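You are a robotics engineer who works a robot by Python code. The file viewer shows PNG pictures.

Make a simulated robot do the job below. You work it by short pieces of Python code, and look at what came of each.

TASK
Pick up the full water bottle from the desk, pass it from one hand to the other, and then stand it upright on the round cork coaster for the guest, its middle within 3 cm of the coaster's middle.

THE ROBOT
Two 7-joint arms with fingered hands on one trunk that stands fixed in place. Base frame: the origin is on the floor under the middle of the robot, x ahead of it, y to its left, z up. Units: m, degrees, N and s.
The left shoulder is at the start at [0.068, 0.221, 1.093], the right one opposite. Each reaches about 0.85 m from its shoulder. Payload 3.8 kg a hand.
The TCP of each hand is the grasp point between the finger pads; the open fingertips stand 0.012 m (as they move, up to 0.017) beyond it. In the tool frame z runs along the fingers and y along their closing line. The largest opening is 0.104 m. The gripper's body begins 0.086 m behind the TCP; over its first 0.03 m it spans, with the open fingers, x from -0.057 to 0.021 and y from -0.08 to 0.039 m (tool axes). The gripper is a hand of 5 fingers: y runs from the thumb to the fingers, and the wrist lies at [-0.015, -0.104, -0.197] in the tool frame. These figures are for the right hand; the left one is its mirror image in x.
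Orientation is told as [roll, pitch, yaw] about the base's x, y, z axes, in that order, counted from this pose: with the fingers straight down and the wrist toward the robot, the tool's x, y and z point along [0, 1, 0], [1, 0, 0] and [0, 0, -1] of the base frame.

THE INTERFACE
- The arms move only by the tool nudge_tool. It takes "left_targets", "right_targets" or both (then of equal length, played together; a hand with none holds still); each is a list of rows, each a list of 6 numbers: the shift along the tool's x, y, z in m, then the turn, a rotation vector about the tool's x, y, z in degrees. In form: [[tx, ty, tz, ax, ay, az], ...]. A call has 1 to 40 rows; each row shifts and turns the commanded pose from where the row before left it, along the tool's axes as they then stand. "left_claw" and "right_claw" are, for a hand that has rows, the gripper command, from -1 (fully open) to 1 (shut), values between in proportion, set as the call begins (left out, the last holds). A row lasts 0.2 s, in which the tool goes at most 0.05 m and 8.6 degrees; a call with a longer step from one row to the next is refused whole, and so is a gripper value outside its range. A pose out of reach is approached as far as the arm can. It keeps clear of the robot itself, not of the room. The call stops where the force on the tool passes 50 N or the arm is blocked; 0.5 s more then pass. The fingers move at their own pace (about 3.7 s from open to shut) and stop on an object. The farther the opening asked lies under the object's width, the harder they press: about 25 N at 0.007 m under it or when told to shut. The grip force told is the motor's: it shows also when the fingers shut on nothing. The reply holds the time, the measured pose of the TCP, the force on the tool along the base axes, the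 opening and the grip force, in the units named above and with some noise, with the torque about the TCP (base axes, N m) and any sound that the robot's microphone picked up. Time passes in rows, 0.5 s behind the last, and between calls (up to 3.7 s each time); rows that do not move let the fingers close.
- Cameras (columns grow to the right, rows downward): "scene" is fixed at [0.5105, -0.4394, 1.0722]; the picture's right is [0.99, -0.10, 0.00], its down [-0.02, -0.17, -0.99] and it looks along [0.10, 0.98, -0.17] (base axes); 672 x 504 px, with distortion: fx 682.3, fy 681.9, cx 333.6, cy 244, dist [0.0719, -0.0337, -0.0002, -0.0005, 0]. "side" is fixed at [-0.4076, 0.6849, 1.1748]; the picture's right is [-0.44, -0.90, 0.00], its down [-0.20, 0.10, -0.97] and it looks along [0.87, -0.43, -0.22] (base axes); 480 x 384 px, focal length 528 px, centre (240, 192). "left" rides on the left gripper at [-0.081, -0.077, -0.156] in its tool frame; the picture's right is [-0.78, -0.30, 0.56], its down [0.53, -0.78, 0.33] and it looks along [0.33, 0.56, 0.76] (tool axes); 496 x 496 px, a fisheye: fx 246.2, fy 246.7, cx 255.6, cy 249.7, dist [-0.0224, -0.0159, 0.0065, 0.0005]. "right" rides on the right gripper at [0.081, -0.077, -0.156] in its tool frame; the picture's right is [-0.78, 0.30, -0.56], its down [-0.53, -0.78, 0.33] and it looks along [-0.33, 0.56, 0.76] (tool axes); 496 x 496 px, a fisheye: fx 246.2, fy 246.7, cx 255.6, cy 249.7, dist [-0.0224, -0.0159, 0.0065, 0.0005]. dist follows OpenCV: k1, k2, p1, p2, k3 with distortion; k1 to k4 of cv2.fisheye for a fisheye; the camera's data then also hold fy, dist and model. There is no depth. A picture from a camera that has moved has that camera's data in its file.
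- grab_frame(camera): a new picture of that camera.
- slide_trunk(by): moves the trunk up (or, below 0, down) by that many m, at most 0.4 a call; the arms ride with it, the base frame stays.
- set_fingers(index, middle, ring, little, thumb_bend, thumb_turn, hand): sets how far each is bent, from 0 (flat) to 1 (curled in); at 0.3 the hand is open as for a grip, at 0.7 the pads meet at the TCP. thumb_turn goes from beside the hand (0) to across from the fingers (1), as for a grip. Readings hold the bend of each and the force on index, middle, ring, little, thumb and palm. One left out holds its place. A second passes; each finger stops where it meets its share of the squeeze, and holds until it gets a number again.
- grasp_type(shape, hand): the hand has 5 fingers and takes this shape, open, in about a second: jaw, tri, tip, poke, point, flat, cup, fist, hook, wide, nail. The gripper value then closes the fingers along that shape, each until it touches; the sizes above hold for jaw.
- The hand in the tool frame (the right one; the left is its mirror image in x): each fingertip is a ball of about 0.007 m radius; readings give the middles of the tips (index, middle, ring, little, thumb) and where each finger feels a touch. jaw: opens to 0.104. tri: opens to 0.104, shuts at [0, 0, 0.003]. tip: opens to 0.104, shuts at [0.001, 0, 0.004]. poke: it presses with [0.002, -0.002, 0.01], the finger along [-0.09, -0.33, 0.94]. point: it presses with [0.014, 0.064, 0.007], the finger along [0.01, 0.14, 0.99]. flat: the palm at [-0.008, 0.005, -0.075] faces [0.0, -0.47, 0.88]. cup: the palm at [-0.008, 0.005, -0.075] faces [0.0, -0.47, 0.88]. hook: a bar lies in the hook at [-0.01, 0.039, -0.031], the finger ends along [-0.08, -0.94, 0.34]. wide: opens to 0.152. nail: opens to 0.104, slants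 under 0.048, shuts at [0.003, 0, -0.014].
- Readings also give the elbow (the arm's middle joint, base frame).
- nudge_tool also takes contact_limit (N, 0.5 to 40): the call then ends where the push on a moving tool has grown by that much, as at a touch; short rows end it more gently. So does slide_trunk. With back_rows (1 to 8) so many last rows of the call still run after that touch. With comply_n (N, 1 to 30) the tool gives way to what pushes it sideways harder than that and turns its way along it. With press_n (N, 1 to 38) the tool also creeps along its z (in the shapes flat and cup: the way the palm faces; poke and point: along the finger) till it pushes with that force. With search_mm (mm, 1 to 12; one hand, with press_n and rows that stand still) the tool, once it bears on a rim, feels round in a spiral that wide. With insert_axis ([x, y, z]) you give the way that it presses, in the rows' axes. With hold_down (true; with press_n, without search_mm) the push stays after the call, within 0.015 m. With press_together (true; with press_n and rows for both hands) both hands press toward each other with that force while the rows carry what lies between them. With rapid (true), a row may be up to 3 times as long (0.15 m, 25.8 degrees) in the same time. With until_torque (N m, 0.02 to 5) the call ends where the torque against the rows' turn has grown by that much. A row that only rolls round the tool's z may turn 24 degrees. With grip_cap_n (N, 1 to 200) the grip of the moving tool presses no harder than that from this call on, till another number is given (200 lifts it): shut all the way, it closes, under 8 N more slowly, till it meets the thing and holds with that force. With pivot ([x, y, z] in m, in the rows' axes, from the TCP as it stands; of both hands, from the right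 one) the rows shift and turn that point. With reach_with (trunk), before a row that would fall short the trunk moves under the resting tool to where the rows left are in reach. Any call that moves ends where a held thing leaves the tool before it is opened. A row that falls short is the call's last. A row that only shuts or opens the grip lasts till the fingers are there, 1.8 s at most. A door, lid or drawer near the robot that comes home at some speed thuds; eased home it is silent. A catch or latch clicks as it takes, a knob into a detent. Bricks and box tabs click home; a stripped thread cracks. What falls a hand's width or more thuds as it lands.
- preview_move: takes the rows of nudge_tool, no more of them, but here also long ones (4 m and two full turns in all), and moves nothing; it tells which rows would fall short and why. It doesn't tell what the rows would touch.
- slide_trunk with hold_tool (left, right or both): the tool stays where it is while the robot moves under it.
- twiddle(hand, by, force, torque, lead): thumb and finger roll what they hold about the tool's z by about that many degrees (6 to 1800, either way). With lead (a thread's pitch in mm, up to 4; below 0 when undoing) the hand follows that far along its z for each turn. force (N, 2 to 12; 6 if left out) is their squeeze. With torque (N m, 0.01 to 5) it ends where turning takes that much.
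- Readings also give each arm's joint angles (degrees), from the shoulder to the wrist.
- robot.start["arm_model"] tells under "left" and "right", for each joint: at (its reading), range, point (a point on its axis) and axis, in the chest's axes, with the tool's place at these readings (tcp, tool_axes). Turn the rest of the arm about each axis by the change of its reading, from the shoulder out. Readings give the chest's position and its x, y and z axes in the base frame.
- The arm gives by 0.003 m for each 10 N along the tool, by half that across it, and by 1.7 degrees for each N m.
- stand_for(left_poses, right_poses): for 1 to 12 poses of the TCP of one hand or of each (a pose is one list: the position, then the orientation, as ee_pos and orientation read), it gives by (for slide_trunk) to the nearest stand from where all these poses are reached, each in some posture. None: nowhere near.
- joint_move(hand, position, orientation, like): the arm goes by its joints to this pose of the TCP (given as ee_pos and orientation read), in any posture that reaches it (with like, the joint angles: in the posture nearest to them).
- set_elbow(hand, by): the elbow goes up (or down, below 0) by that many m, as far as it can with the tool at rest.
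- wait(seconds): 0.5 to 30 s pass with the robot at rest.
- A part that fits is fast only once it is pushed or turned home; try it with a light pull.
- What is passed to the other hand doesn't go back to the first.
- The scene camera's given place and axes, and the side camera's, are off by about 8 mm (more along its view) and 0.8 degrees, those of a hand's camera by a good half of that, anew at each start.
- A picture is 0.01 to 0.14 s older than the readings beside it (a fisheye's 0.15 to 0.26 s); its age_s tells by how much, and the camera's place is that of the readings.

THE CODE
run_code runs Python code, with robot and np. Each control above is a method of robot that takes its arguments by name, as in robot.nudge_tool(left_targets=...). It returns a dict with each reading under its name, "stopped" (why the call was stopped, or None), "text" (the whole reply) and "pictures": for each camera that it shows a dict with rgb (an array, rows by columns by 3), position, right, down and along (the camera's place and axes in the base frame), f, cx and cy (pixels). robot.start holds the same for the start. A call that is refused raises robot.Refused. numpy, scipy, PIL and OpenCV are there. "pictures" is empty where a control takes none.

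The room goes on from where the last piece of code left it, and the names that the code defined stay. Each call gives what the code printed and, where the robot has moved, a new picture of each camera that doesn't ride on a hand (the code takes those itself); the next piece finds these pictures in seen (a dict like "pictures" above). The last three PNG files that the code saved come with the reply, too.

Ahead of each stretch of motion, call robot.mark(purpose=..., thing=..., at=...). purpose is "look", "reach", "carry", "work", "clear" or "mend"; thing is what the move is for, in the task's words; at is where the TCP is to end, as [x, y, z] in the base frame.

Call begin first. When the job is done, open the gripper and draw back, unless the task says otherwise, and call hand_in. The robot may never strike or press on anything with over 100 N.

Request:
begin()

```text
The code runs in /workdir/runs/start0.
t: 0.0
left_ee_pos: [0.4094, 0.4558, 0.9475]
left_orientation: [0.1, 0.1, 0.1]
left_wrist_force: [0.1, -0.2, -0.5]
left_wrist_torque: [0.0, -0.01, 0.01]
left_finger_gap: 0.1037
left_grip_force: 0.1
left_shape: jaw
left_bend: [0.3, 0.3, 0.3, 0.3, 0.3, 0.97]
left_finger forces: [0.0, 0.1, 0.0, 0.1, 0.0, 0.0]
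left_fingertips: [[-0.0056, 0.0584, 0.0027], [0.011, 0.0589, 0.0043], [0.028, 0.0597, -0.0003], [0.0432, 0.0574, -0.0189], [0.0002, -0.059, 0.002]]
left_joint angles: [-3.6, 54.3, 47.9, 123.4, 67.2, -93.5, 4.9]
left_elbow: [0.0487, 0.4712, 0.9438]
right_ee_pos: [0.5913, 0.0399, 1.0066]
right_orientation: [0.0, 0.0, 0.1]
right_wrist_force: [-0.9, -0.4, -0.2]
right_wrist_torque: [0.01, 0.01, 0.0]
right_finger_gap: 0.1037
right_grip_force: 0.0
right_shape: jaw
right_bend: [0.3, 0.3, 0.3, 0.3, 0.3, 0.97]
right_finger forces: [0.1, 0.1, 0.1, 0.1, 0.0, 0.0]
right_fingertips: [[0.0063, 0.0582, 0.0024], [-0.0114, 0.0589, 0.0042], [-0.0283, 0.058, -0.0004], [-0.0426, 0.0571, -0.0194], [0.0003, -0.0589, 0.0021]]
right_joint angles: [106.6, 14.7, -77.6, 84.9, -121.1, 90.2, -113.4]
right_elbow: [0.3551, -0.2651, 1.1225]
trunk travel left (down, up): [-0.177, 0.28]
chest position: [0.0298, -0.0001, 1.1004]
chest axes: [[0.979, 0.0004, -0.204], [-0.0004, 1.0, -0.0001], [0.204, 0.0002, 0.979]]
at 0 s; pictures: scene, side
```

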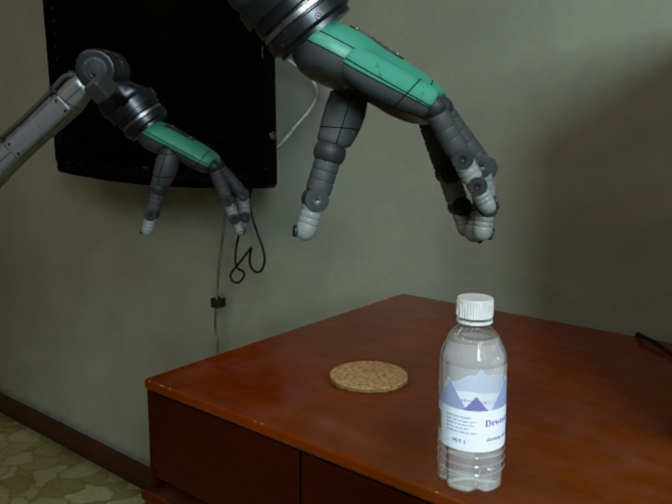

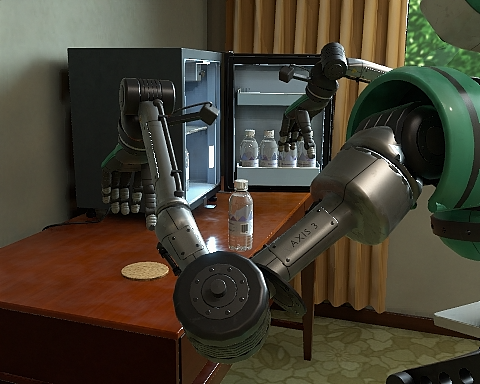

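```python
import numpy as np, cv2, json
from PIL import Image
S=robot.start
print(S.keys())
for k,v in S.items():
    if k not in('pictures','text'): print(k,v)
P={}
for c in ['scene','side','left','right']:
    r=robot.grab_frame(camera=c)
    p=r['pictures'][c]; P[c]=p
    print(c,{k:v for k,v in p.items() if k!='rgb'})
Image.fromarray(P['scene']['rgb']).resize((1344,1008),Image.LANCZOS).save('scene.png')
Image.fromarray(P['side']['rgb']).resize((1440,1152),Image.LANCZOS).save('side.png')
Image.fromarray(np.hstack([P['left']['rgb'],P['right']['rgb']])).resize((1984,992),Image.LANCZOS).save('hands.png')
```

```text
dict_keys(['stopped', 'text', 't', 'left_ee_pos', 'left_orientation', 'left_wrist_force', 'left_wrist_torque', 'left_finger_gap', 'left_grip_force', 'left_shape', 'left_bend', 'left_finger forces', 'left_fingertips', 'left_joint angles', 'left_elbow', 'right_ee_pos', 'right_orientation', 'right_wrist_force', 'right_wrist_torque', 'right_finger_gap', 'right_grip_force', 'right_shape', 'right_bend', 'right_finger forces', 'right_fingertips', 'right_joint angles', 'right_elbow', 'trunk travel left (down, up)', 'chest position', 'chest axes', 'pictures', 'arm_model'])
stopped None
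t 0.0
left_ee_pos [0.4094, 0.4558, 0.9475]
left_orientation [0.1, 0.1, 0.1]
left_wrist_force [0.1, -0.2, -0.5]
left_wrist_torque [0.0, -0.01, 0.01]
left_finger_gap 0.1037
left_grip_force 0.1
left_shape jaw
left_bend [0.3, 0.3, 0.3, 0.3, 0.3, 0.97]
left_finger forces [0.0, 0.1, 0.0, 0.1, 0.0, 0.0]
left_fingertips [[-0.0056, 0.0584, 0.0027], [0.011, 0.0589, 0.0043], [0.028, 0.0597, -0.0003], [0.0432, 0.0574, -0.0189], [0.0002, -0.059, 0.002]]
left_joint angles [-3.6, 54.3, 47.9, 123.4, 67.2, -93.5, 4.9]
left_elbow [0.0487, 0.4712, 0.9438]
right_ee_pos [0.5913, 0.0399, 1.0066]
right_orientation [0.0, 0.0, 0.1]
right_wrist_force [-0.9, -0.4, -0.2]
right_wrist_torque [0.01, 0.01, 0.0]
right_finger_gap 0.1037
right_grip_force 0.0
right_shape jaw
right_bend [0.3, 0.3, 0.3, 0.3, 0.3, 0.97]
right_finger forces [0.1, 0.1, 0.1, 0.1, 0.0, 0.0]
right_fingertips [[0.0063, 0.0582, 0.0024], [-0.0114, 0.0589, 0.0042], [-0.0283, 0.058, -0.0004], [-0.0426, 0.0571, -0.0194], [0.0003, -0.0589, 0.0021]]
right_joint angles [106.6, 14.7, -77.6, 84.9, -121.1, 90.2, -113.4]
right_elbow [0.3551, -0.2651, 1.1225]
trunk travel left (down, up) [-0.177, 0.28]
chest position [0.0298, -0.0001, 1.1004]
chest axes [[0.979, 0.0004, -0.204], [-0.0004, 1.0, -0.0001], [0.204, 0.0002, 0.979]]
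arm_model {'left': {'at': [-3.59, 54.33, 47.93, 123.42, 67.18, -93.52, 4.88], 'range': [[-66.0, 170.0], [-23.0, 147.0], [-147.0, 147.0], [2.0, 144.0], [-164.0, 164.0], [-115.0, 115.0], [-172.0, 172.0]], 'point': [[0.0397, 0.1519, 0.0002], [0.0397, 0.221, 0.0002], [0.0365, 0.2921, -0.0507], [0.0499, 0.471, -0.1531], [0.1245, 0.4891, -0.0756], [0.2605, 0.4698, 0.1001], [0.3018, 0.4699, 0.0639]], 'axis': [[0.0, -1.0, -0.0001], [0.9981, 0.0, -0.0623], [0.0363, -0.8125, 0.5818], [0.7069, -0.3906, -0.5896], [-0.6096, 0.0863, -0.788], [-0.0564, -0.9963, -0.0655], [-0.7518, -0.0007, 0.6594]], 'slides': [False, False, False, False, False, False, False], 'tcp': [0.4029, 0.455, -0.0717], 'tool_axes': [[0.0004, 1.0, 0.0015], [0.979, -0.0007, 0.2036], [0.2036, 0.0014, -0.979]]}, 'right': {'at': [106.6, 14.74, -77.57, 84.9, -121.12, 90.23, -113.38], 'range': [[-66.0, 170.0], [-23.0, 147.0], [-147.0, 147.0], [2.0, 144.0], [-164.0, 164.0], [-115.0, 115.0], [-172.0, 172.0]], 'point': [[0.0397, -0.1522, 0.0002], [0.0397, -0.2212, 0.0002], [0.1209, -0.2435, 0.0244], [0.3155, -0.2676, 0.0891], [0.3694, -0.1812, 0.1281], [0.427, 0.0235, 0.1952], [0.4684, 0.0235, 0.159]], 'axis': [[0.0, -1.0, -0.0001], [0.2859, 0.0001, -0.9583], [0.9267, -0.2544, 0.2765], [-0.3317, -0.2083, 0.9201], [0.2581, 0.918, 0.3009], [-0.6054, 0.3965, -0.6902], [0.7519, 0.0003, -0.6593]], 'slides': [False, False, False, False, False, False, False], 'tcp': [0.5694, 0.0386, 0.0234], 'tool_axes': [[-0.0005, 1.0, -0.0002], [0.979, 0.0005, 0.2037], [0.2037, 0.0, -0.979]]}}
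scene {'position': array([ 0.5105, -0.4394,  1.0722]), 'right': array([ 0.9948, -0.1015,  0.    ]), 'down': array([-0.0171, -0.1674, -0.9857]), 'along': array([ 0.1001,  0.9806, -0.1683]), 'f': 682.3, 'cx': 333.6, 'cy': 244.0, 'fy': 681.9, 'dist': array([ 0.0719, -0.0337, -0.0002, -0.0005,  0.    ]), 'model': 'radial', 'age_s': 0.077}
side {'position': array([-0.4076,  0.6849,  1.1748]), 'right': array([-0.4411, -0.8975,  0.    ]), 'down': array([-0.2001,  0.0984, -0.9748]), 'along': array([ 0.8749, -0.43  , -0.223 ]), 'f': 527.5, 'cx': 240.0, 'cy': 192.0, 'age_s': 0.088}
left {'position': array([0.33  , 0.373 , 1.1029]), 'right': array([-0.2961, -0.7753, -0.5579]), 'down': array([-0.7769,  0.5353, -0.3315]), 'along': array([ 0.5556,  0.3352, -0.7608]), 'f': 246.2, 'cx': 255.6, 'cy': 249.7, 'fy': 246.7, 'dist': array([-0.0224, -0.0159,  0.0065,  0.0005]), 'model': 'fisheye', 'age_s': 0.198}
right {'position': array([0.5146, 0.1191, 1.1632]), 'right': array([ 0.297 , -0.7761,  0.5563]), 'down': array([-0.7764, -0.5354, -0.3323]), 'along': array([ 0.5557, -0.3332, -0.7616]), 'f': 246.2, 'cx': 255.6, 'cy': 249.7, 'fy': 246.7, 'dist': array([-0.0224, -0.0159,  0.0065,  0.0005]), 'model': 'fisheye', 'age_s': 0.209}
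at 0 s; pictures: scene.png, side.png, hands.png
```

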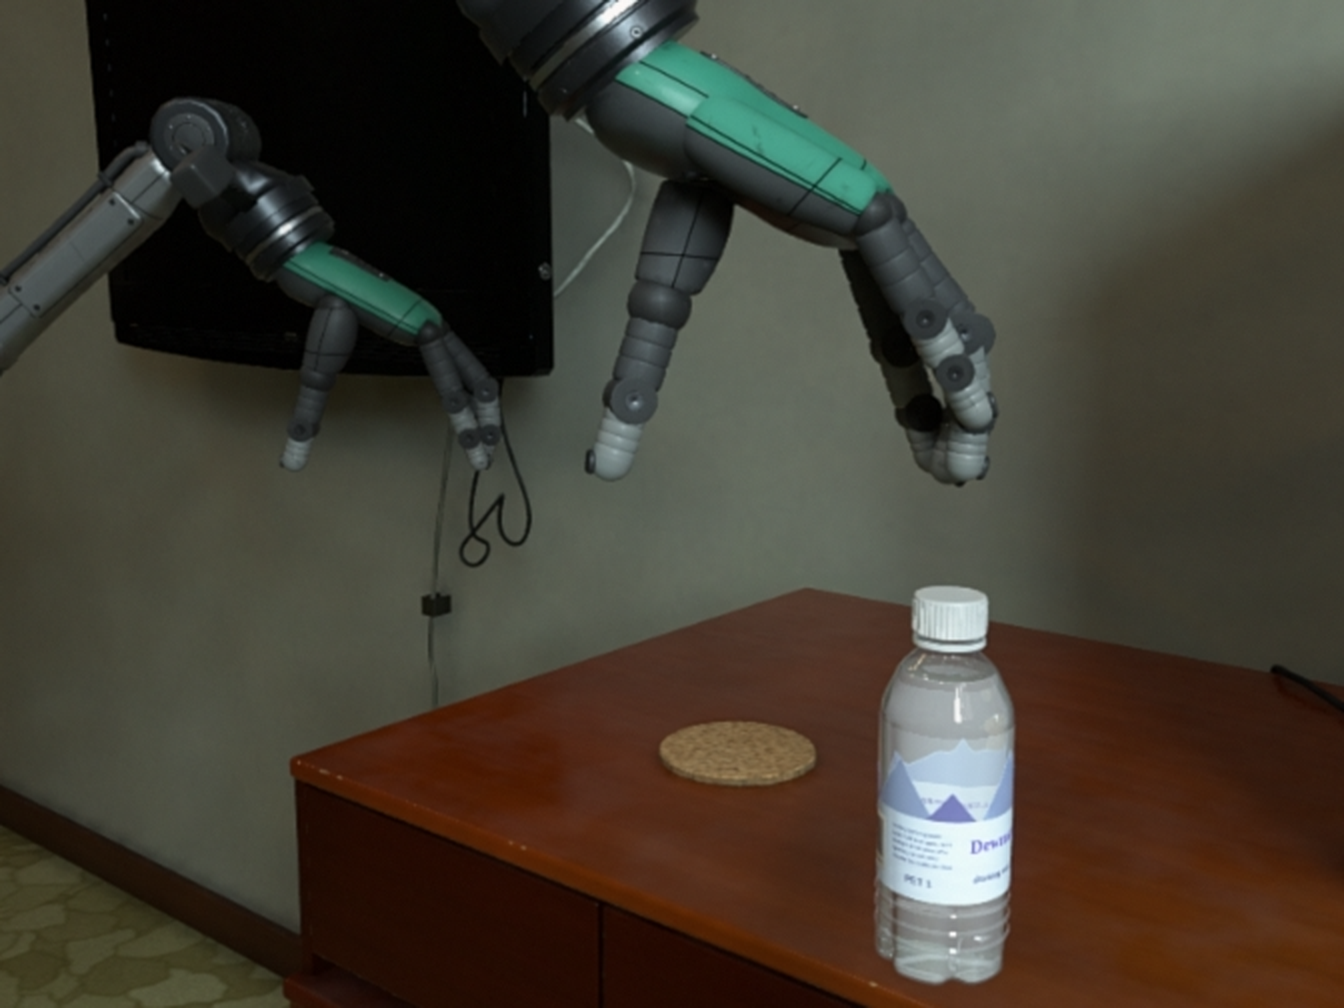

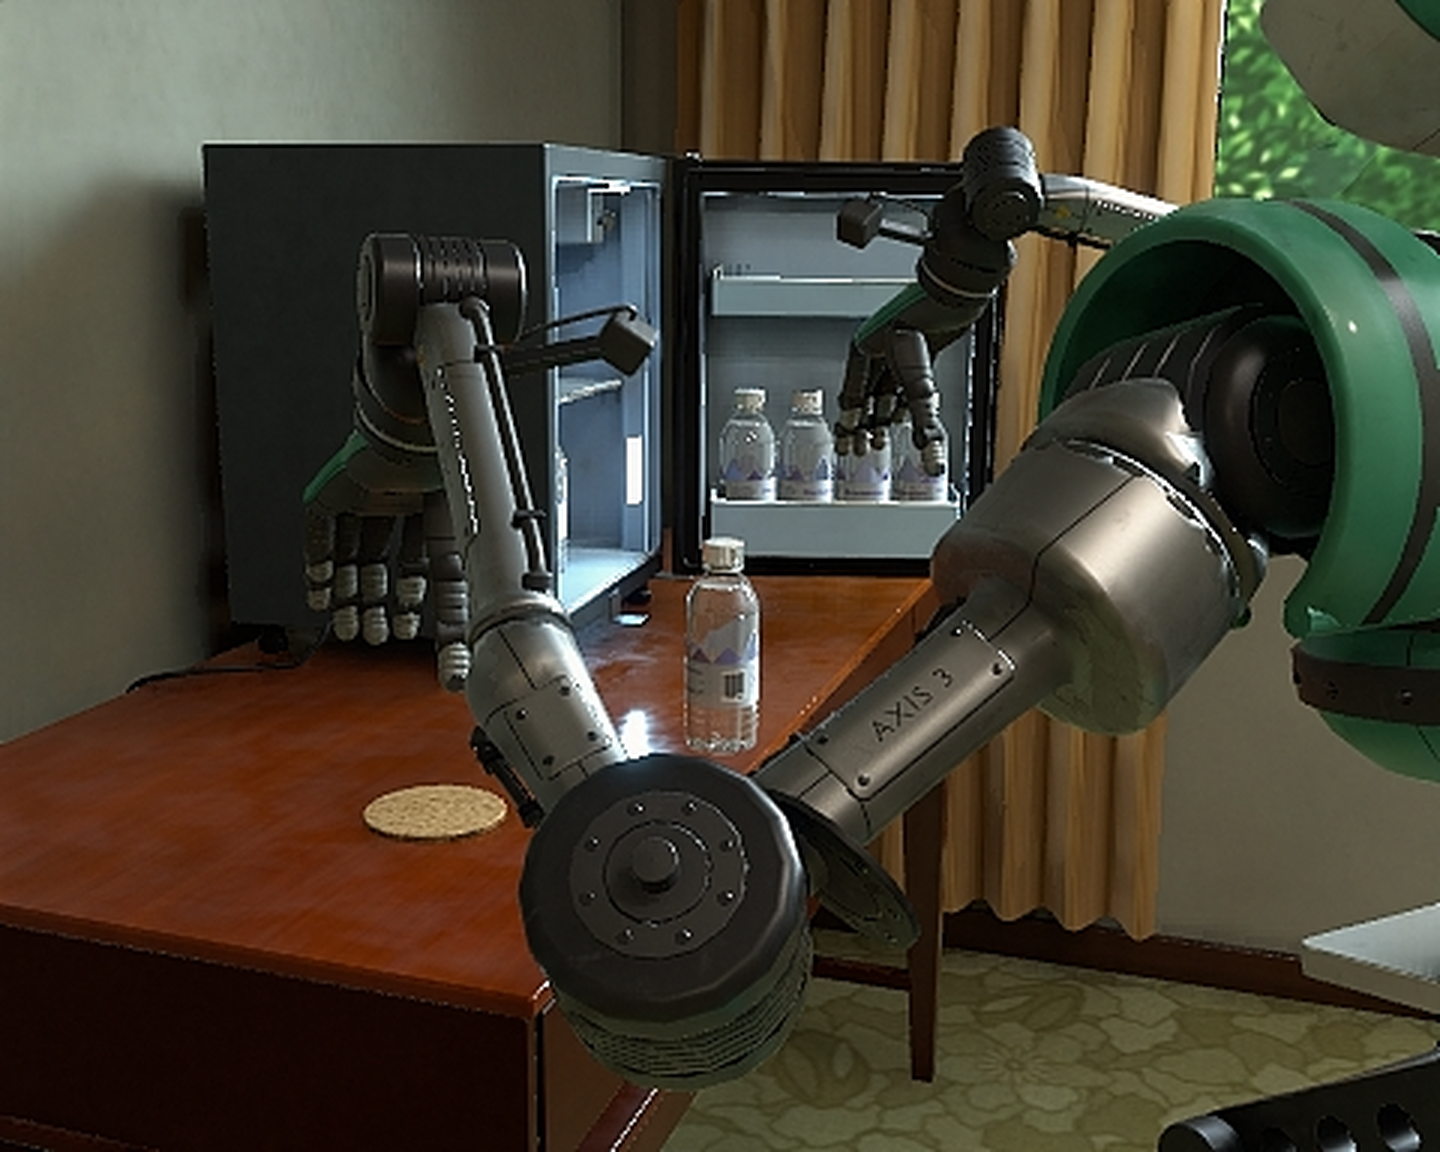

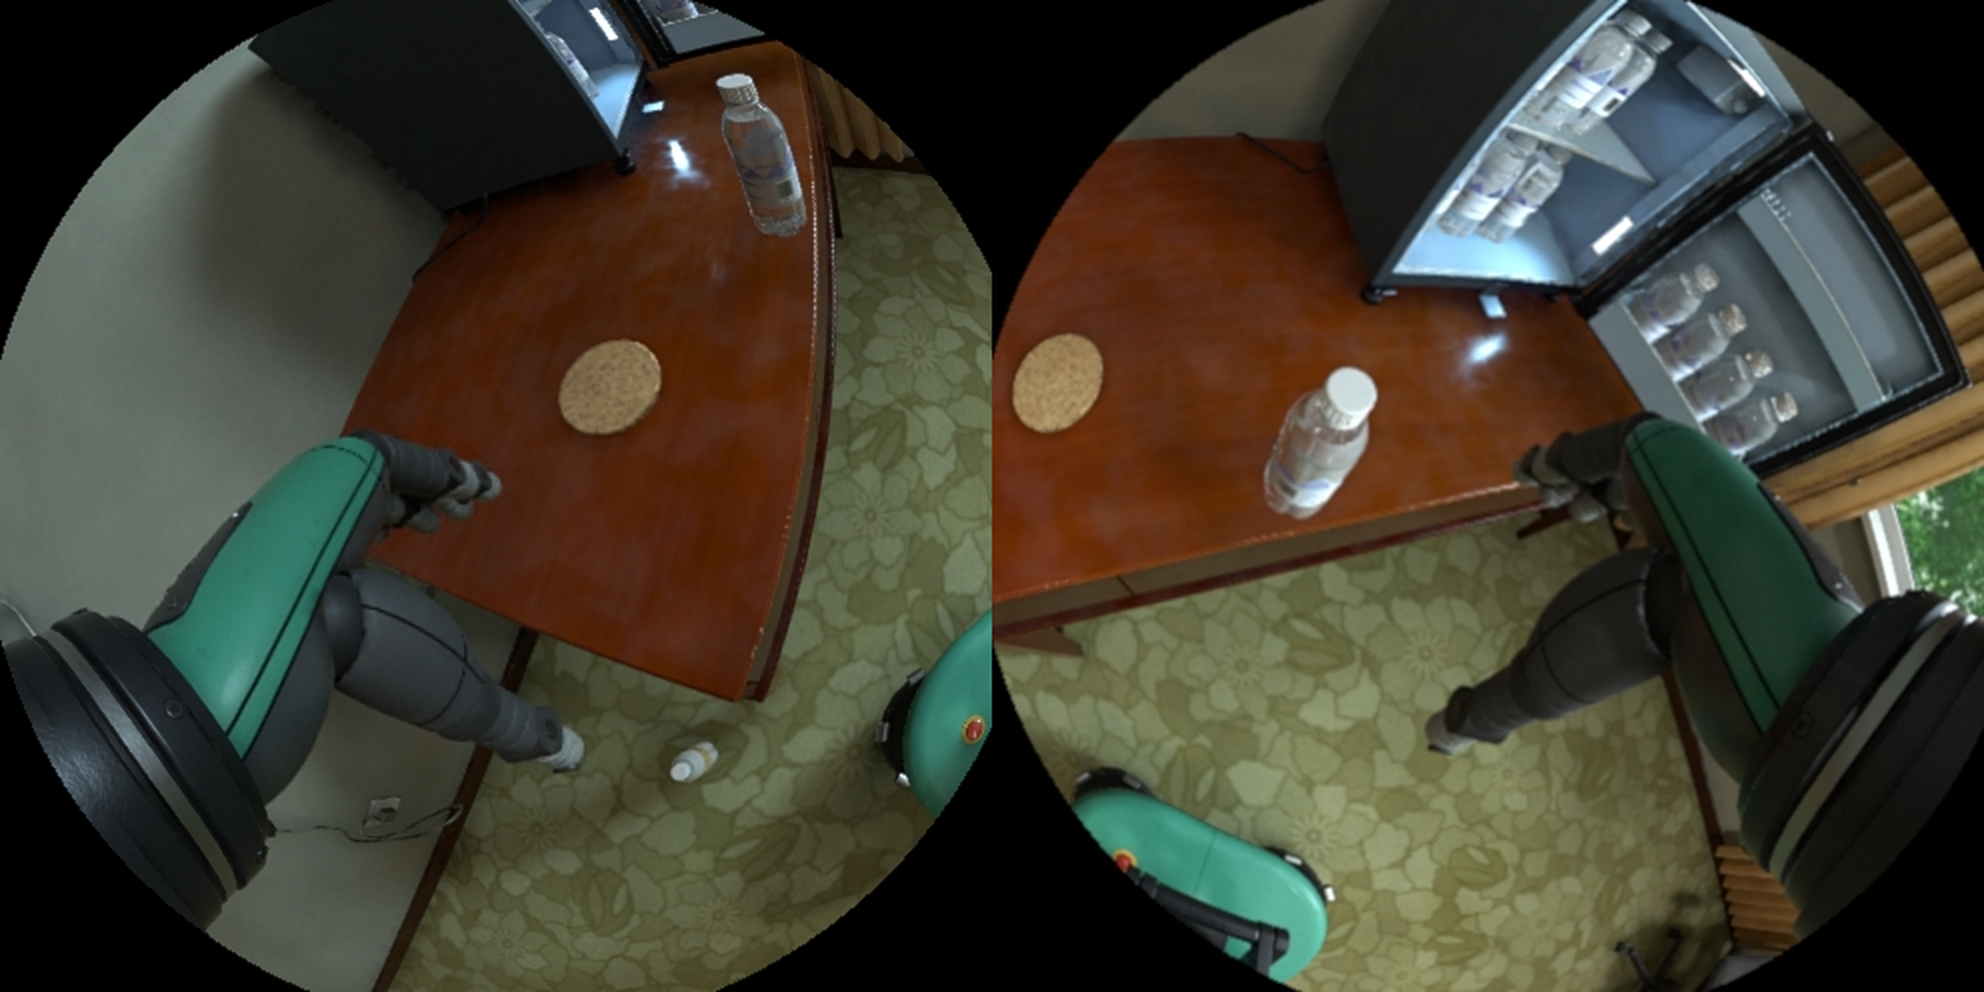

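```python
from scipy.spatial.transform import Rotation as Rot
from scipy.optimize import least_squares
def camK(p):
    return np.array([[p['f'],0,p['cx']],[0,p.get('fy',p['f']),p['cy']],[0,0,1.]])
def camR(p):
    M=np.array([p['right'],p['down'],p['along']]).T
    U,_,Vt=np.linalg.svd(M); return U@Vt
def ray(p,uv):
    K=camK(p); pt=np.array([[uv]],float)
    m=p.get('model')
    if m=='fisheye': n=cv2.fisheye.undistortPoints(pt,K,np.array(p['dist'],float))[0,0]
    elif m=='radial': n=cv2.undistortPoints(pt,K,np.array(p['dist'],float))[0,0]
    else: n=np.array([(uv[0]-p['cx'])/p['f'],(uv[1]-p['cy'])/p['f']])
    d=camR(p)@np.array([n[0],n[1],1]); return np.array(p['position']),d/np.linalg.norm(d)
def proj(p,X):
    X=np.atleast_2d(X).astype(float); c=(X-np.array(p['position']))@camR(p); K=camK(p); m=p.get('model')
    if m=='fisheye':
        r=np.hypot(c[:,0],c[:,1]); th=np.arctan2(r,c[:,2]); k=p['dist']
        td=th*(1+k[0]*th**2+k[1]*th**4+k[2]*th**6+k[3]*th**8)
        return np.stack([K[0,0]*td*c[:,0]/r+K[0,2],K[1,1]*td*c[:,1]/r+K[1,2]],1)
    d=np.array(p['dist'],float) if m=='radial' else np.zeros(5)
    return cv2.projectPoints(c,np.zeros(3),np.zeros(3),K,d)[0][:,0]
def tri(rays):
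    A=np.zeros((3,3));b=np.zeros(3)
    for o,d in rays:
        M=np.eye(3)-np.outer(d,d);A+=M;b+=M@o
    X=np.linalg.solve(A,b)
    return X,[round(float(np.linalg.norm(np.cross(X-o,d))),4) for o,d in rays]
def onz(p,uv,z):
    o,d=ray(p,uv); return o+d*(z-o[2])/d[2]
sc={'scene':2,'side':3,'left':2,'right':2}
def px(c,u,v):
    if c=='right':u-=992
    return ((u+.5)/sc[c]-.5,(v+.5)/sc[c]-.5)
obs={'cap':{'scene':(950.5,594),'side':(724,541),'left':(733,81),'right':(1351,389)},
'coaster':{'scene':(738,750),'side':(435.5,810),'left':(610,386),'right':(1058,383)},
'cornerNL':{'scene':(291,761),'side':(531,998),'left':(741,699)},
'cornerFL':{'scene':(806,588),'left':(0,0)},
'foot':{'left':(625,170),'right':(1373,299)}}
del obs['cornerFL']
for k,o in obs.items():
    print(k,tri([ray(P[c],px(c,*uv)) for c,uv in o.items()]))
def crop(p,u,v,h,s):
    im=Image.fromarray(p['rgb']).crop((u-h,v-h,u+h,v+h)).resize((2*h*s,2*h*s),Image.BICUBIC); return np.array(im)
Image.fromarray(crop(P['scene'],472,392,110,5)).save('a.png')
Image.fromarray(np.hstack([crop(P['side'],240,214,50,6),crop(P['left'],382,78,50,6),crop(P['right'],165,220,50,6)])).save('b.png')
```

```text
cap (array([0.69370771, 0.13410494, 0.92191061]), [0.0025, 0.0062, 0.0065, 0.0016])
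coaster (array([0.63787381, 0.39466713, 0.75461668]), [0.004, 0.0063, 0.0081, 0.0029])
cornerNL (array([0.34822185, 0.42448166, 0.75273909]), [0.0072, 0.0059, 0.0104])
foot (array([0.95783594, 0.18961663, 0.74015276]), [0.0015, 0.0015])
at 0 s; pictures: a.png, b.png
```

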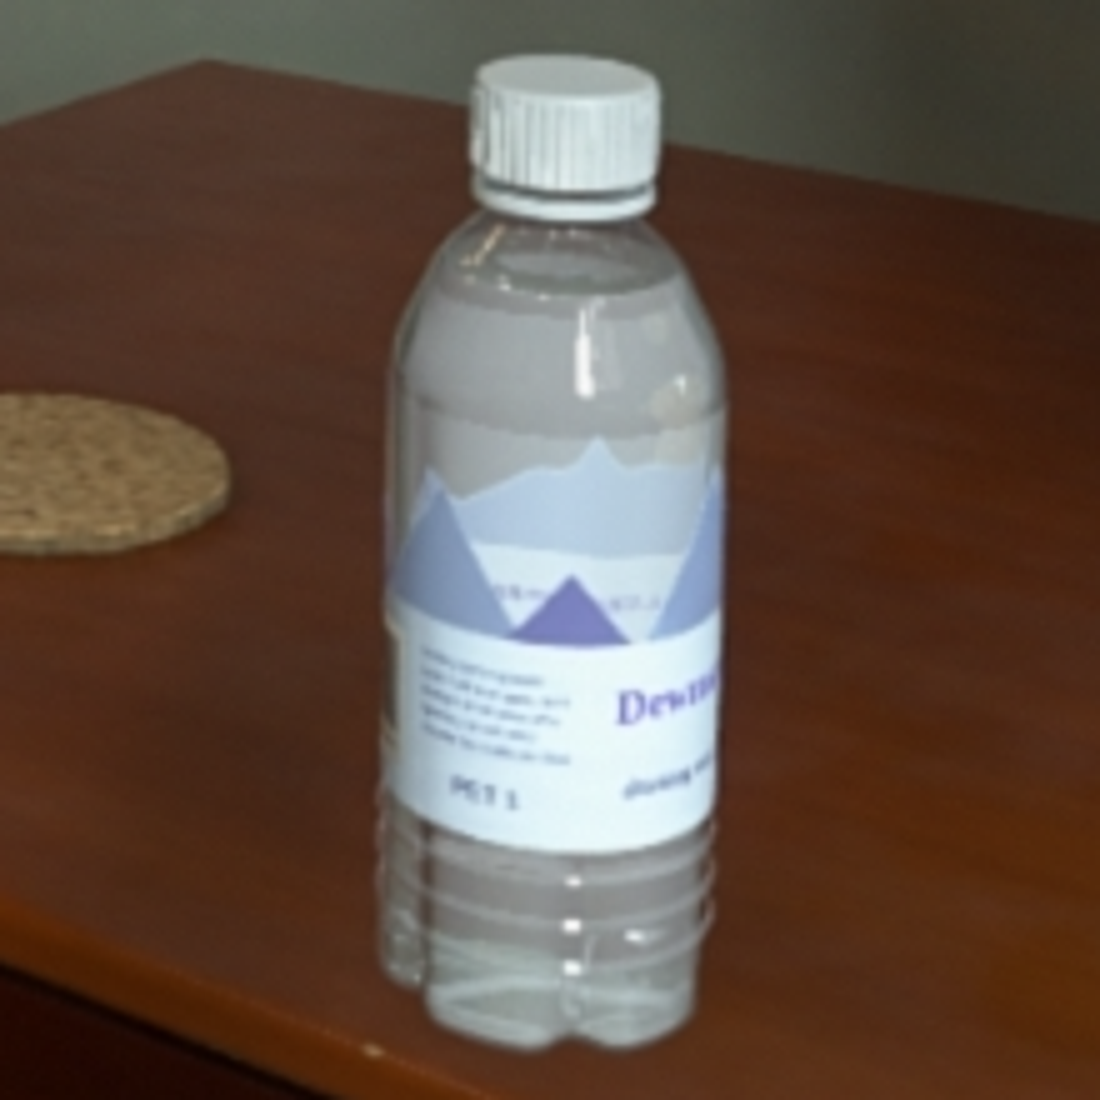

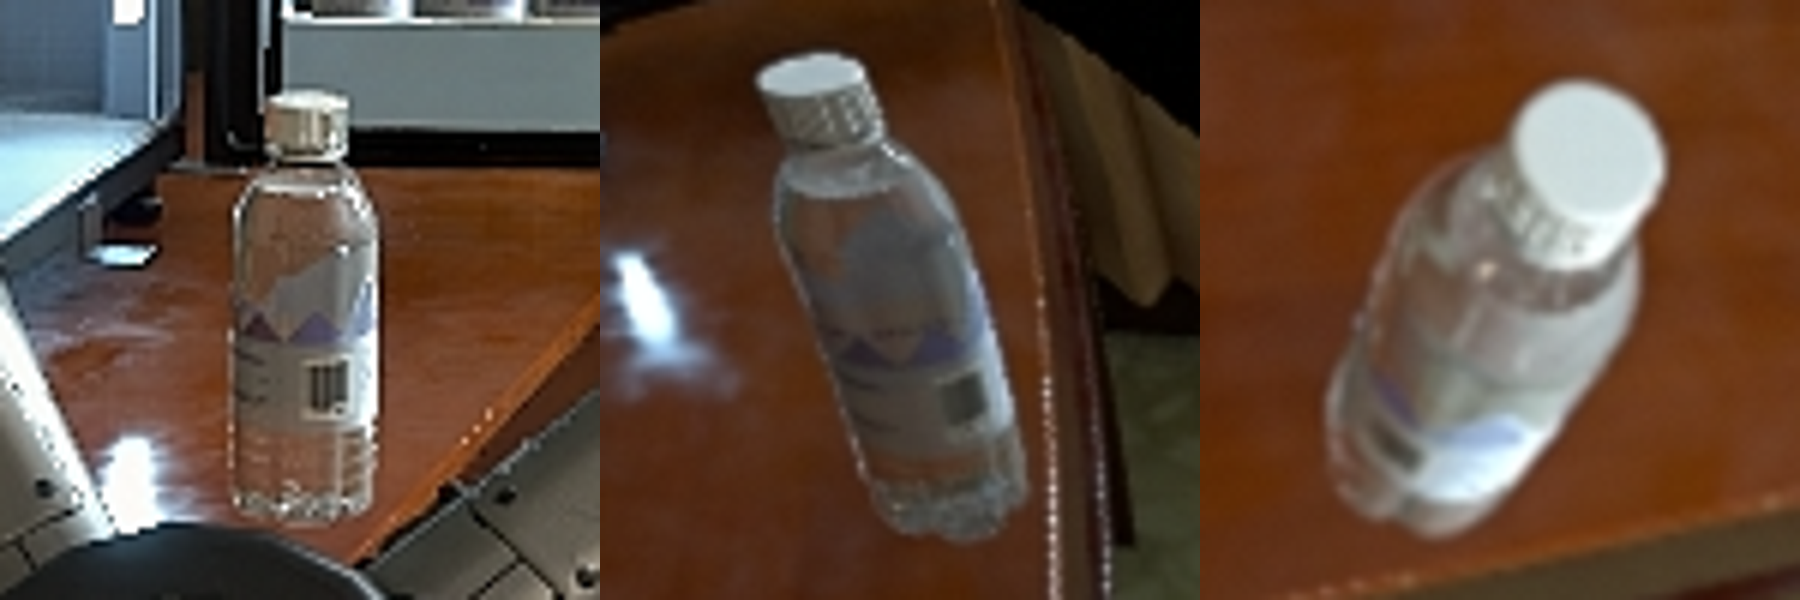

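```python
R0=np.array([[0,1,0],[1,0,0],[0,0,-1.]]).T
def Rof(o): return Rot.from_euler('xyz',o,degrees=True).as_matrix()@R0
def oof(R): return Rot.from_matrix(R@R0.T).as_euler('xyz',degrees=True)
def pose(r,h): return np.array(r[h+'_ee_pos']),Rof(r[h+'_orientation'])
def tips(r,h):
    p,R=pose(r,h); return p+np.array(r[h+'_fingertips'])@R.T
def avgpic(c,n=6):
    ps=[robot.grab_frame(camera=c)['pictures'][c] for _ in range(n)]
    p=dict(ps[0]); p['rgb']=np.mean([q['rgb'] for q in ps],0).round().astype(np.uint8)
    for k in('position','right','down','along'): p[k]=np.mean([q[k] for q in ps],0)
    return p
P={c:avgpic(c) for c in P}
def view(p,u,v,h,s,pts=None,gamma=0.75,rad=None):
    u=int(u);v=int(v)
    im=crop(p,u,v,h,s); im=np.ascontiguousarray((255*(im/255.)**gamma).astype(np.uint8))
    for a in range((u-h)//10*10,u+h,10):
        x=int((a-(u-h)+.5)*s); cv2.line(im,(x,0),(x,8),(255,255,0),1); cv2.putText(im,str(a),(x-12,20),0,.38,(255,255,0),1)
    for a in range((v-h)//10*10,v+h,10):
        y=int((a-(v-h)+.5)*s); cv2.line(im,(0,y),(8,y),(255,255,0),1); cv2.putText(im,str(a),(10,y+4),0,.38,(255,255,0),1)
    if pts is not None:
        for X,q in zip(np.atleast_2d(pts),proj(p,pts)):
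            c=(int((q[0]-(u-h)+.5)*s),int((q[1]-(v-h)+.5)*s))
            cv2.circle(im,c,1,(255,0,0),-1)
            if rad: cv2.circle(im,c,int(s*p['f']*rad/np.linalg.norm(X-p['position'])),(255,0,0),1)
    return im
TR=tips(S,'right');TL=tips(S,'left')
Image.fromarray(np.hstack([view(P['scene'],395,215,112,8,TR,rad=.007),view(P['scene'],195,215,64,14,TL,rad=.007)[:1792,:1792]])).resize((1792,896)).save('a.png')
Image.fromarray(np.hstack([view(P['side'],297,145,32,14,TR,rad=.007),view(P['side'],130,205,32,14,TL,rad=.007)])).save('b.png')
Image.fromarray(np.hstack([view(P['left'],245,305,90,5,TL,rad=.007),view(P['right'],265,300,90,5,TR,rad=.007)])).save('c.png')
```

```text
at 0 s; pictures: a.png, b.png, c.png
```

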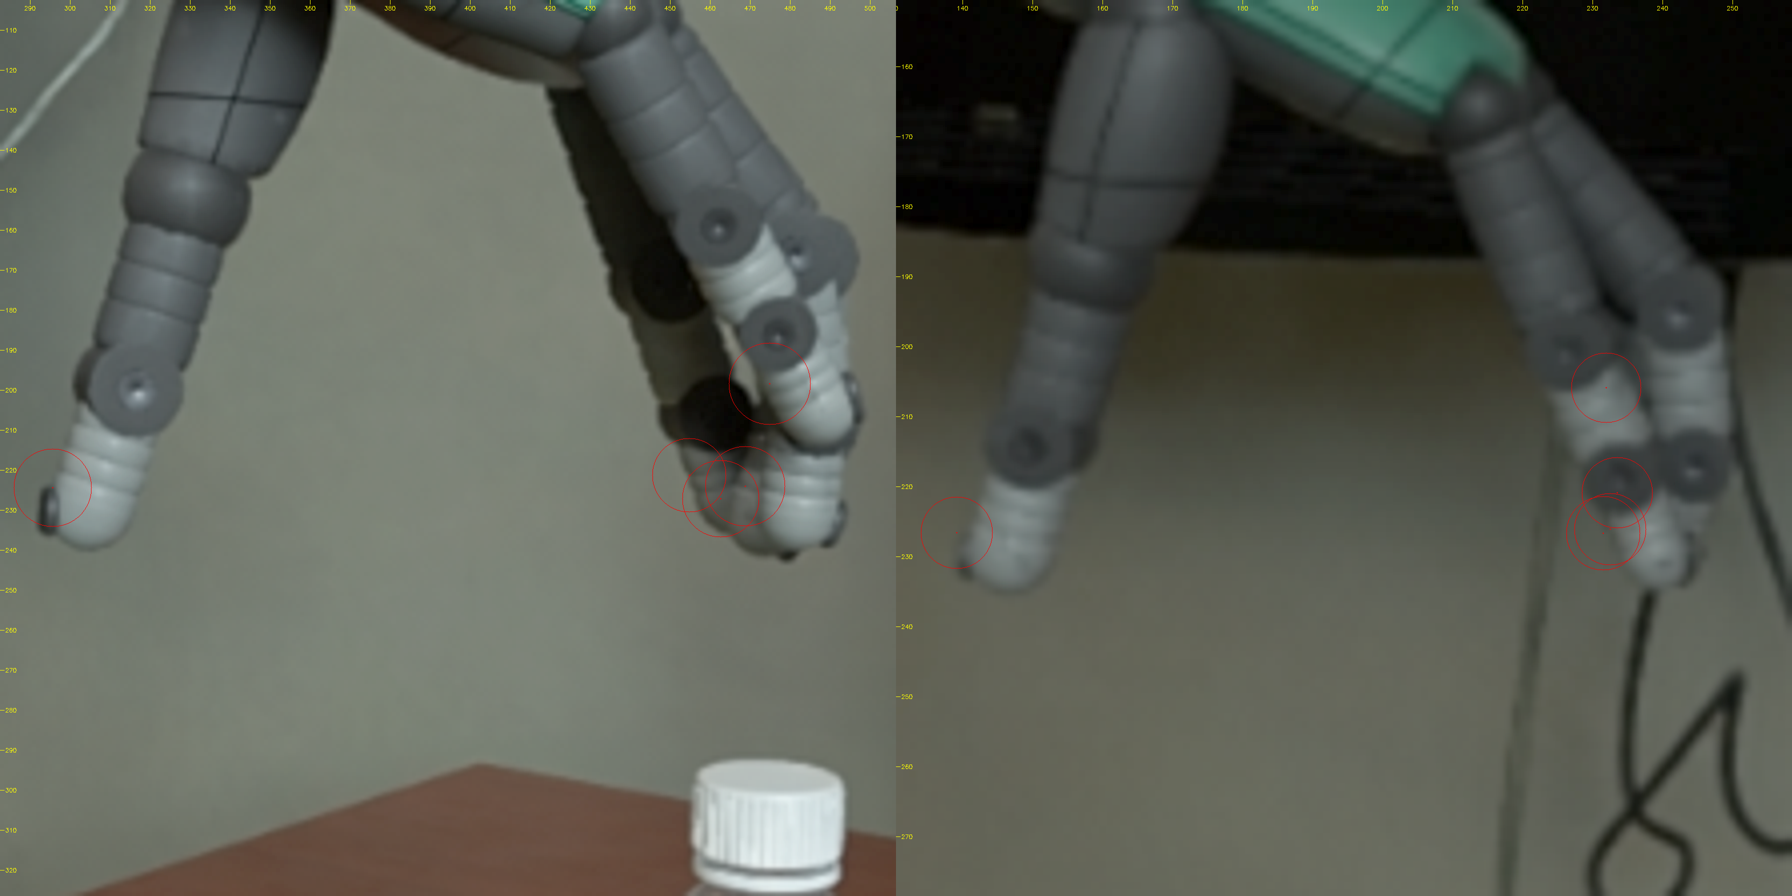

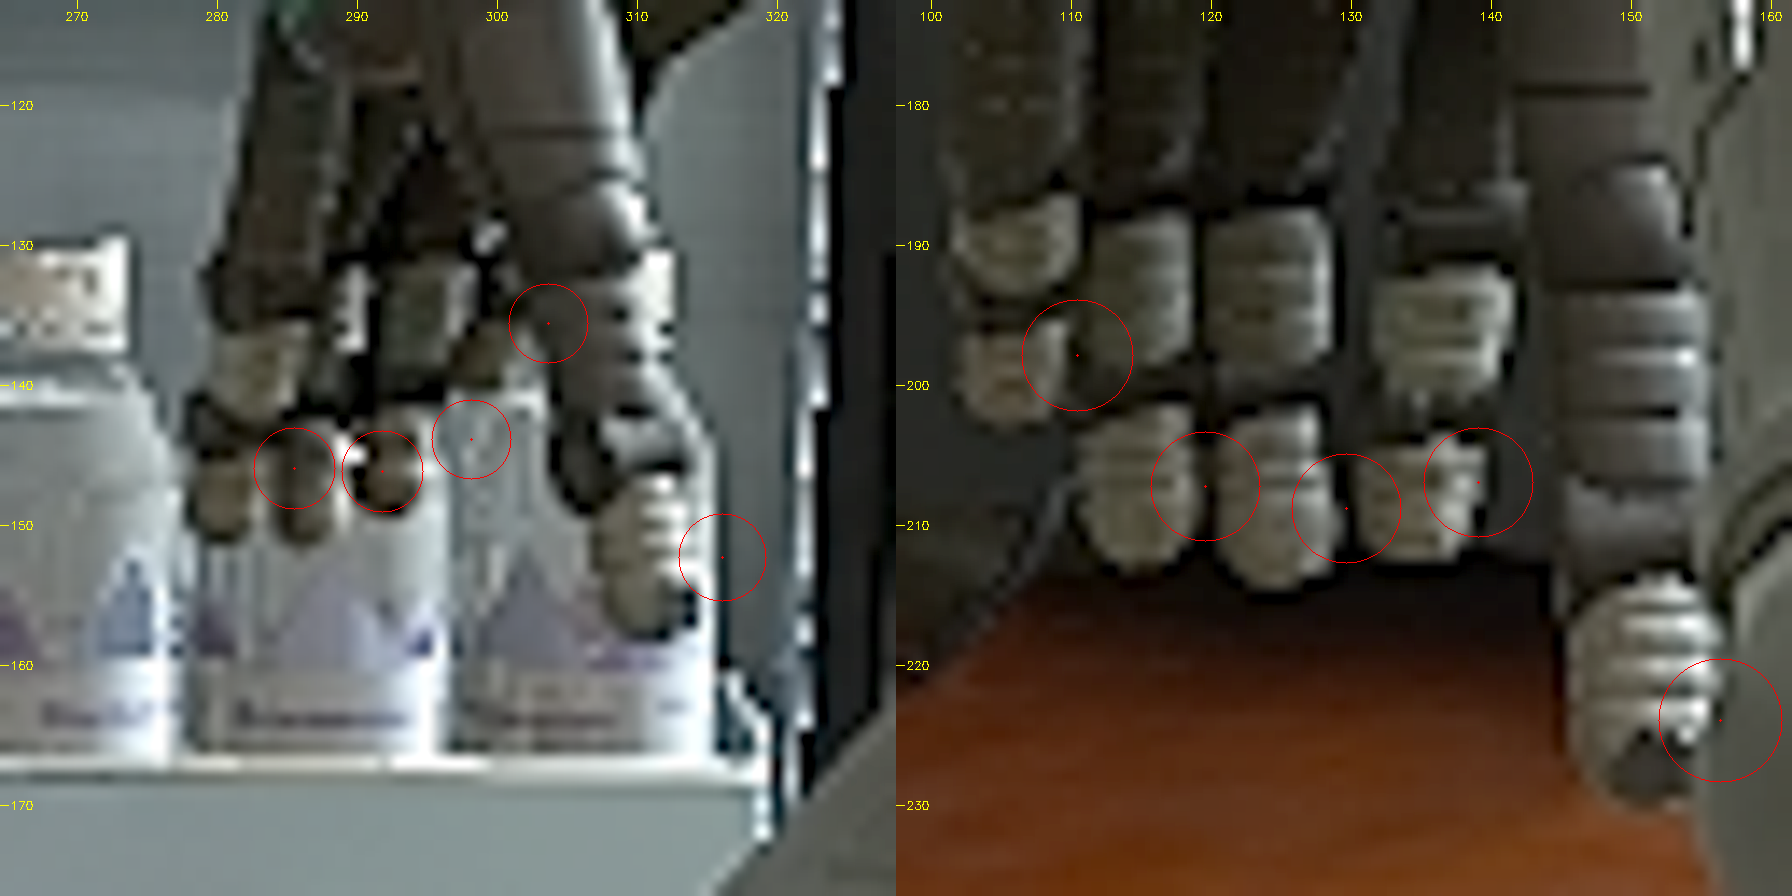

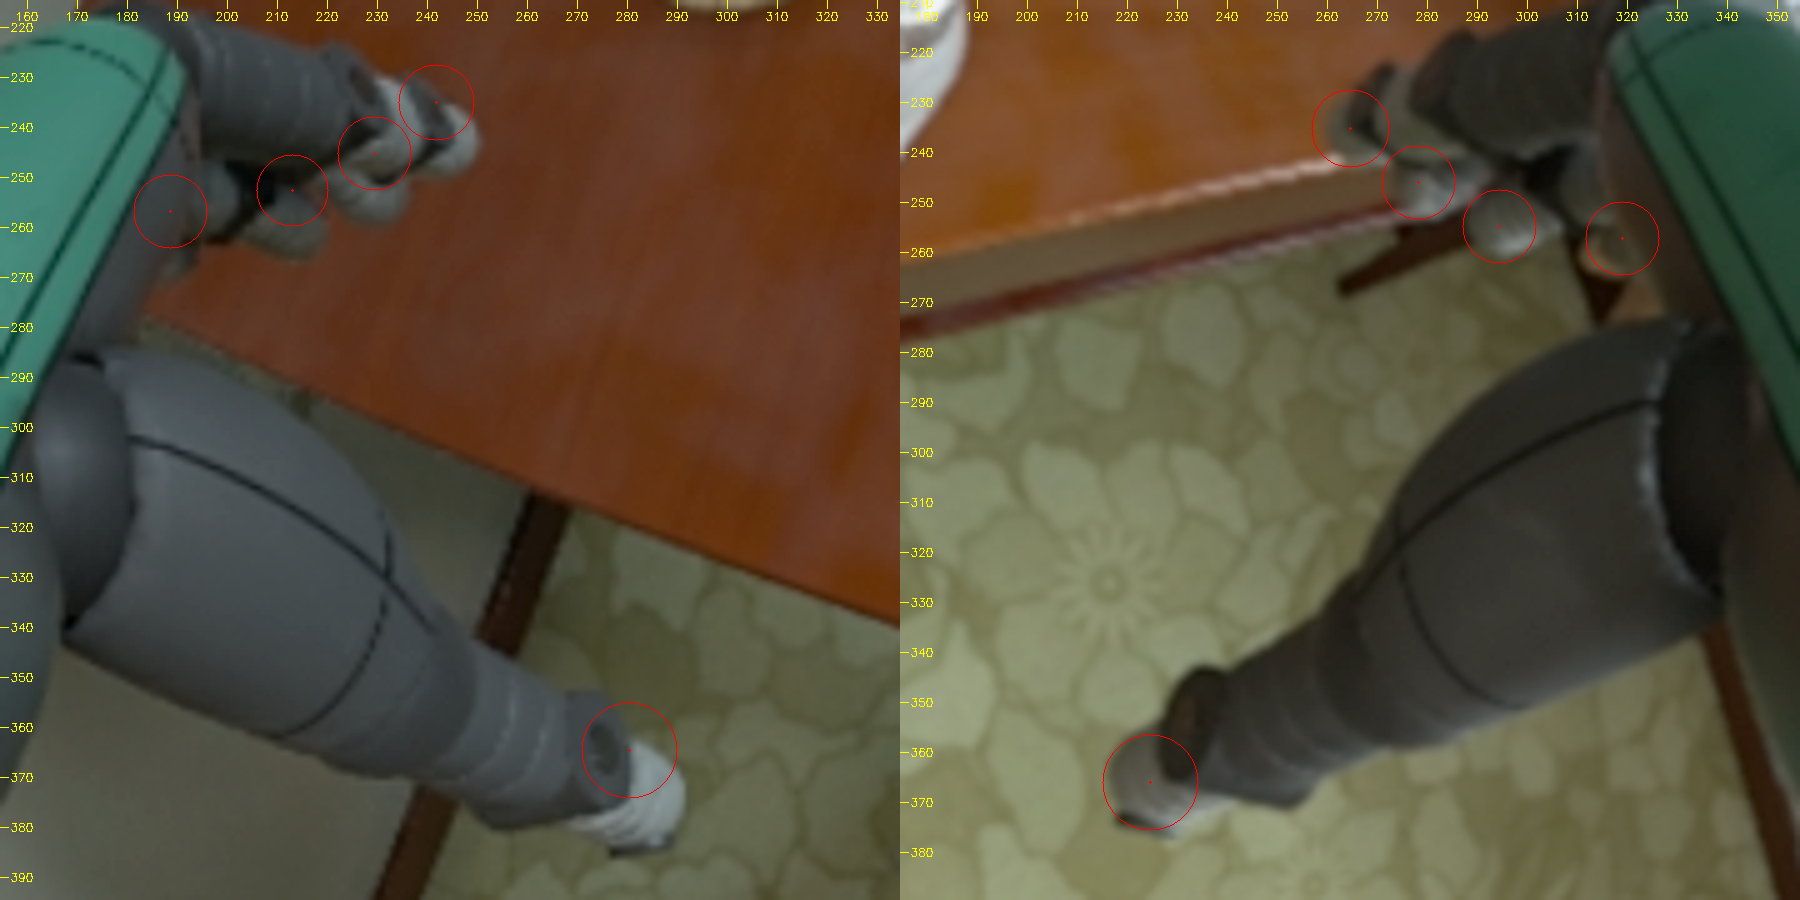

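```python
known=[('scene',TR[4],(305,230)),('scene',TR[2],(482.3,229.8)),('scene',TR[3],(487.5,205.3)),('scene',TR[1],(474.5,232)),('scene',TL[4],(146.9,230.2)),('scene',TL[0],(239.5,229.9)),
('side',TR[4],(310.1,154.9)),('side',TR[0],(280.4,148.7)),('side',TR[1],(286.3,148.9)),('side',TR[2],(292.5,146.6)),('side',TL[4],(150.4,225.6)),('side',TL[0],(134.6,208.8)),('side',TL[1],(124.7,210.8)),('side',TL[2],(114.8,209.5)),('side',TL[3],(105.6,199.5)),
('left',TL[0],(243.3,243.1)),('left',TL[1],(229.7,252.7)),('left',TL[2],(213.3,259.1)),('left',TL[4],(282.1,373.1)),
('right',TR[0],(264.9,235.1)),('right',TR[1],(278.5,246.1)),('right',TR[2],(295.1,254.1)),('right',TR[4],(225.5,365.5))]
free={'cap':{'scene':(362+567/5-.5,282+77/5-.5),'side':(190+307/6-.5,164+98/6-.5),'left':(332+211/6-.5,28+74/6-.5),'right':(115+388/6-.5,170+148/6-.5)},
'coaster':{c:px(c,*uv) for c,uv in obs['coaster'].items()},
'cornerNL':{c:px(c,*uv) for c,uv in obs['cornerNL'].items()}}
sig={'cap':.5,'coaster':.8,'cornerNL':1.5}
cams=['scene','side','left','right']
def corr(p,d):
    q=dict(p); R=camR(p); q['position']=np.array(p['position'])+R@d[:3]; R2=R@Rot.from_rotvec(d[3:]).as_matrix()
    q['right'],q['down'],q['along']=R2.T; return q
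def res(x):
    D={c:x[6*i:6*i+6] for i,c in enumerate(cams)}; Q={c:corr(P[c],D[c]) for c in cams}; r=[]
    for c in cams:
        k=1 if c in('scene','side') else .55
        r+=list(D[c][:3]/(np.array([.006,.006,.01])*k))+list(D[c][3:]/np.radians(.6*k))
    for c,X,uv in known:
        s=np.hypot(.6,.0009*Q[c]['f']/np.linalg.norm(X-Q[c]['position']))
        r+=list((proj(Q[c],X)[0]-uv)/s)
    for j,(k,o) in enumerate(free.items()):
        for c,uv in o.items(): r+=list((proj(Q[c],x[24+3*j:27+3*j])[0]-uv)/sig[k])
    return np.array(r)
x0=np.r_[np.zeros(24),.694,.134,.922,.638,.395,.755,.348,.424,.75]
s=least_squares(res,x0,x_scale=.01); x=s.x
cov=np.linalg.inv(s.jac.T@s.jac)
np.set_printoptions(precision=4,suppress=True,linewidth=160)
print(2*s.cost,len(s.fun)-len(x)); print(x[:24].reshape(4,6)); print(x[24:].reshape(-1,3)); print(np.sqrt(np.diag(cov))[24:])
D={c:x[6*i:6*i+6] for i,c in enumerate(cams)}; Q={c:corr(P[c],D[c]) for c in cams}
cap=x[24:27]; coaster=x[27:30]
# bottle profile from the scene picture
def onplane(p,uv,X0):
    o,d=ray(p,uv); n=np.array(X0)-o; n[2]=0; n/=np.linalg.norm(n); return o+d*((X0-o)@n)/(d@n)
f=lambda u,v:(362+u/5-.5,282+v/5-.5)
for nm,a,b in [('captop',(472,88),(662,88)),('capbot',(471,165),(659,165)),('ring',(473,195),(656,195)),('neck',(484,213),(645,217)),('sh',(420,280),(697,290)),('sh2',(391,365),(726,380)),('mid',(384,600),(724,620)),('low',(379,880),(714,900))]:
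    A=onplane(Q['scene'],f(*a),cap);B=onplane(Q['scene'],f(*b),cap);print(nm,(A+B)/2,np.linalg.norm((A-B)[:2]))
for z in(.745,.75,.755): print(z,[np.linalg.norm((onz(Q['scene'],f(*uv),z)-cap)[:2]) for uv in[(500,1048),(620,1048),(400,985)]])
zd=.75
for c,uv in [('scene',(806,588)),('scene',(900,1000)),('right',(1530,484)),('right',(1000,601)),('right',(1373,303)),('right',(1120,142)),('right',(1320,140)),('left',(350,420))]:
    print(c,uv,onz(Q[c],px(c,*uv),zd))
print('coaster dia',np.linalg.norm(onz(Q['scene'],px('scene',659,750),coaster[2])-onz(Q['scene'],px('scene',817,752),coaster[2])))
for nm,o in {'door top outer':{'side':(1003,168),'right':(1972,385)},'door bottom outer':{'side':(985,578),'right':(1755,478)},'hinge top':{'side':(693,156),'right':(1828,133)}}.items():
    print(nm,tri([ray(Q[c],px(c,*uv)) for c,uv in o.items()]))
```

```text
23.030176851837734 59
[[-0.0039 -0.0033  0.0034  0.0016 -0.0072 -0.0023]
 [ 0.0048 -0.0007 -0.0085  0.0035  0.0058 -0.0028]
 [-0.0011 -0.0051  0.0014  0.0078 -0.0001 -0.0039]
 [ 0.0005  0.0002 -0.0016 -0.0017 -0.0064 -0.0032]]
[[0.6853 0.1333 0.9298]
 [0.6302 0.3893 0.7646]
 [0.3469 0.4181 0.7576]]
[0.0007 0.0008 0.0008 0.0013 0.0013 0.0014 0.0016 0.0017 0.0019]
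captop [0.6851 0.1334 0.9276] 0.03235678729347798
capbot [0.6852 0.1334 0.9137] 0.03213057056643432
ring [0.6853 0.1333 0.9082] 0.031317879725416206
neck [0.6854 0.1333 0.9046] 0.02759904499551561
sh [0.6846 0.1335 0.8918] 0.047681384401028586
sh2 [0.685  0.1334 0.8757] 0.057888317065534864
mid [0.6855 0.1333 0.8316] 0.059373502745043535
low [0.6857 0.1332 0.7784] 0.05919303433630355
0.745 [np.float64(0.007629691081867165), np.float64(0.016955436155150622), np.float64(0.03426436952424454)]
0.75 [np.float64(0.008726963139603989), np.float64(0.014496585696039722), np.float64(0.028674519028715272)]
0.755 [np.float64(0.016096462880182877), np.float64(0.017338674184173355), np.float64(0.025421617397541174)]
scene (806, 588) [0.7696 0.873  0.75  ]
scene (900, 1000) [0.6628 0.1166 0.75  ]
right (1530, 484) [ 0.853  -0.0828  0.75  ]
right (1000, 601) [0.4496 0.3162 0.75  ]
right (1373, 303) [0.9392 0.188  0.75  ]
right (1120, 142) [0.9434 0.6859 0.75  ]
right (1320, 140) [1.1855 0.461  0.75  ]
left (350, 420) [0.8887 0.7259 0.75  ]
coaster dia 0.10053994090953708
door top outer (array([ 0.9315, -0.3036,  1.232 ]), [0.0016, 0.0016])
door bottom outer (array([ 1.2441, -0.5608,  0.7346]), [0.0286, 0.0286])
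hinge top (array([ 1.1217, -0.0497,  1.2448]), [0.0018, 0.0018])
at 0 s; pictures: none, as the robot has not moved
```

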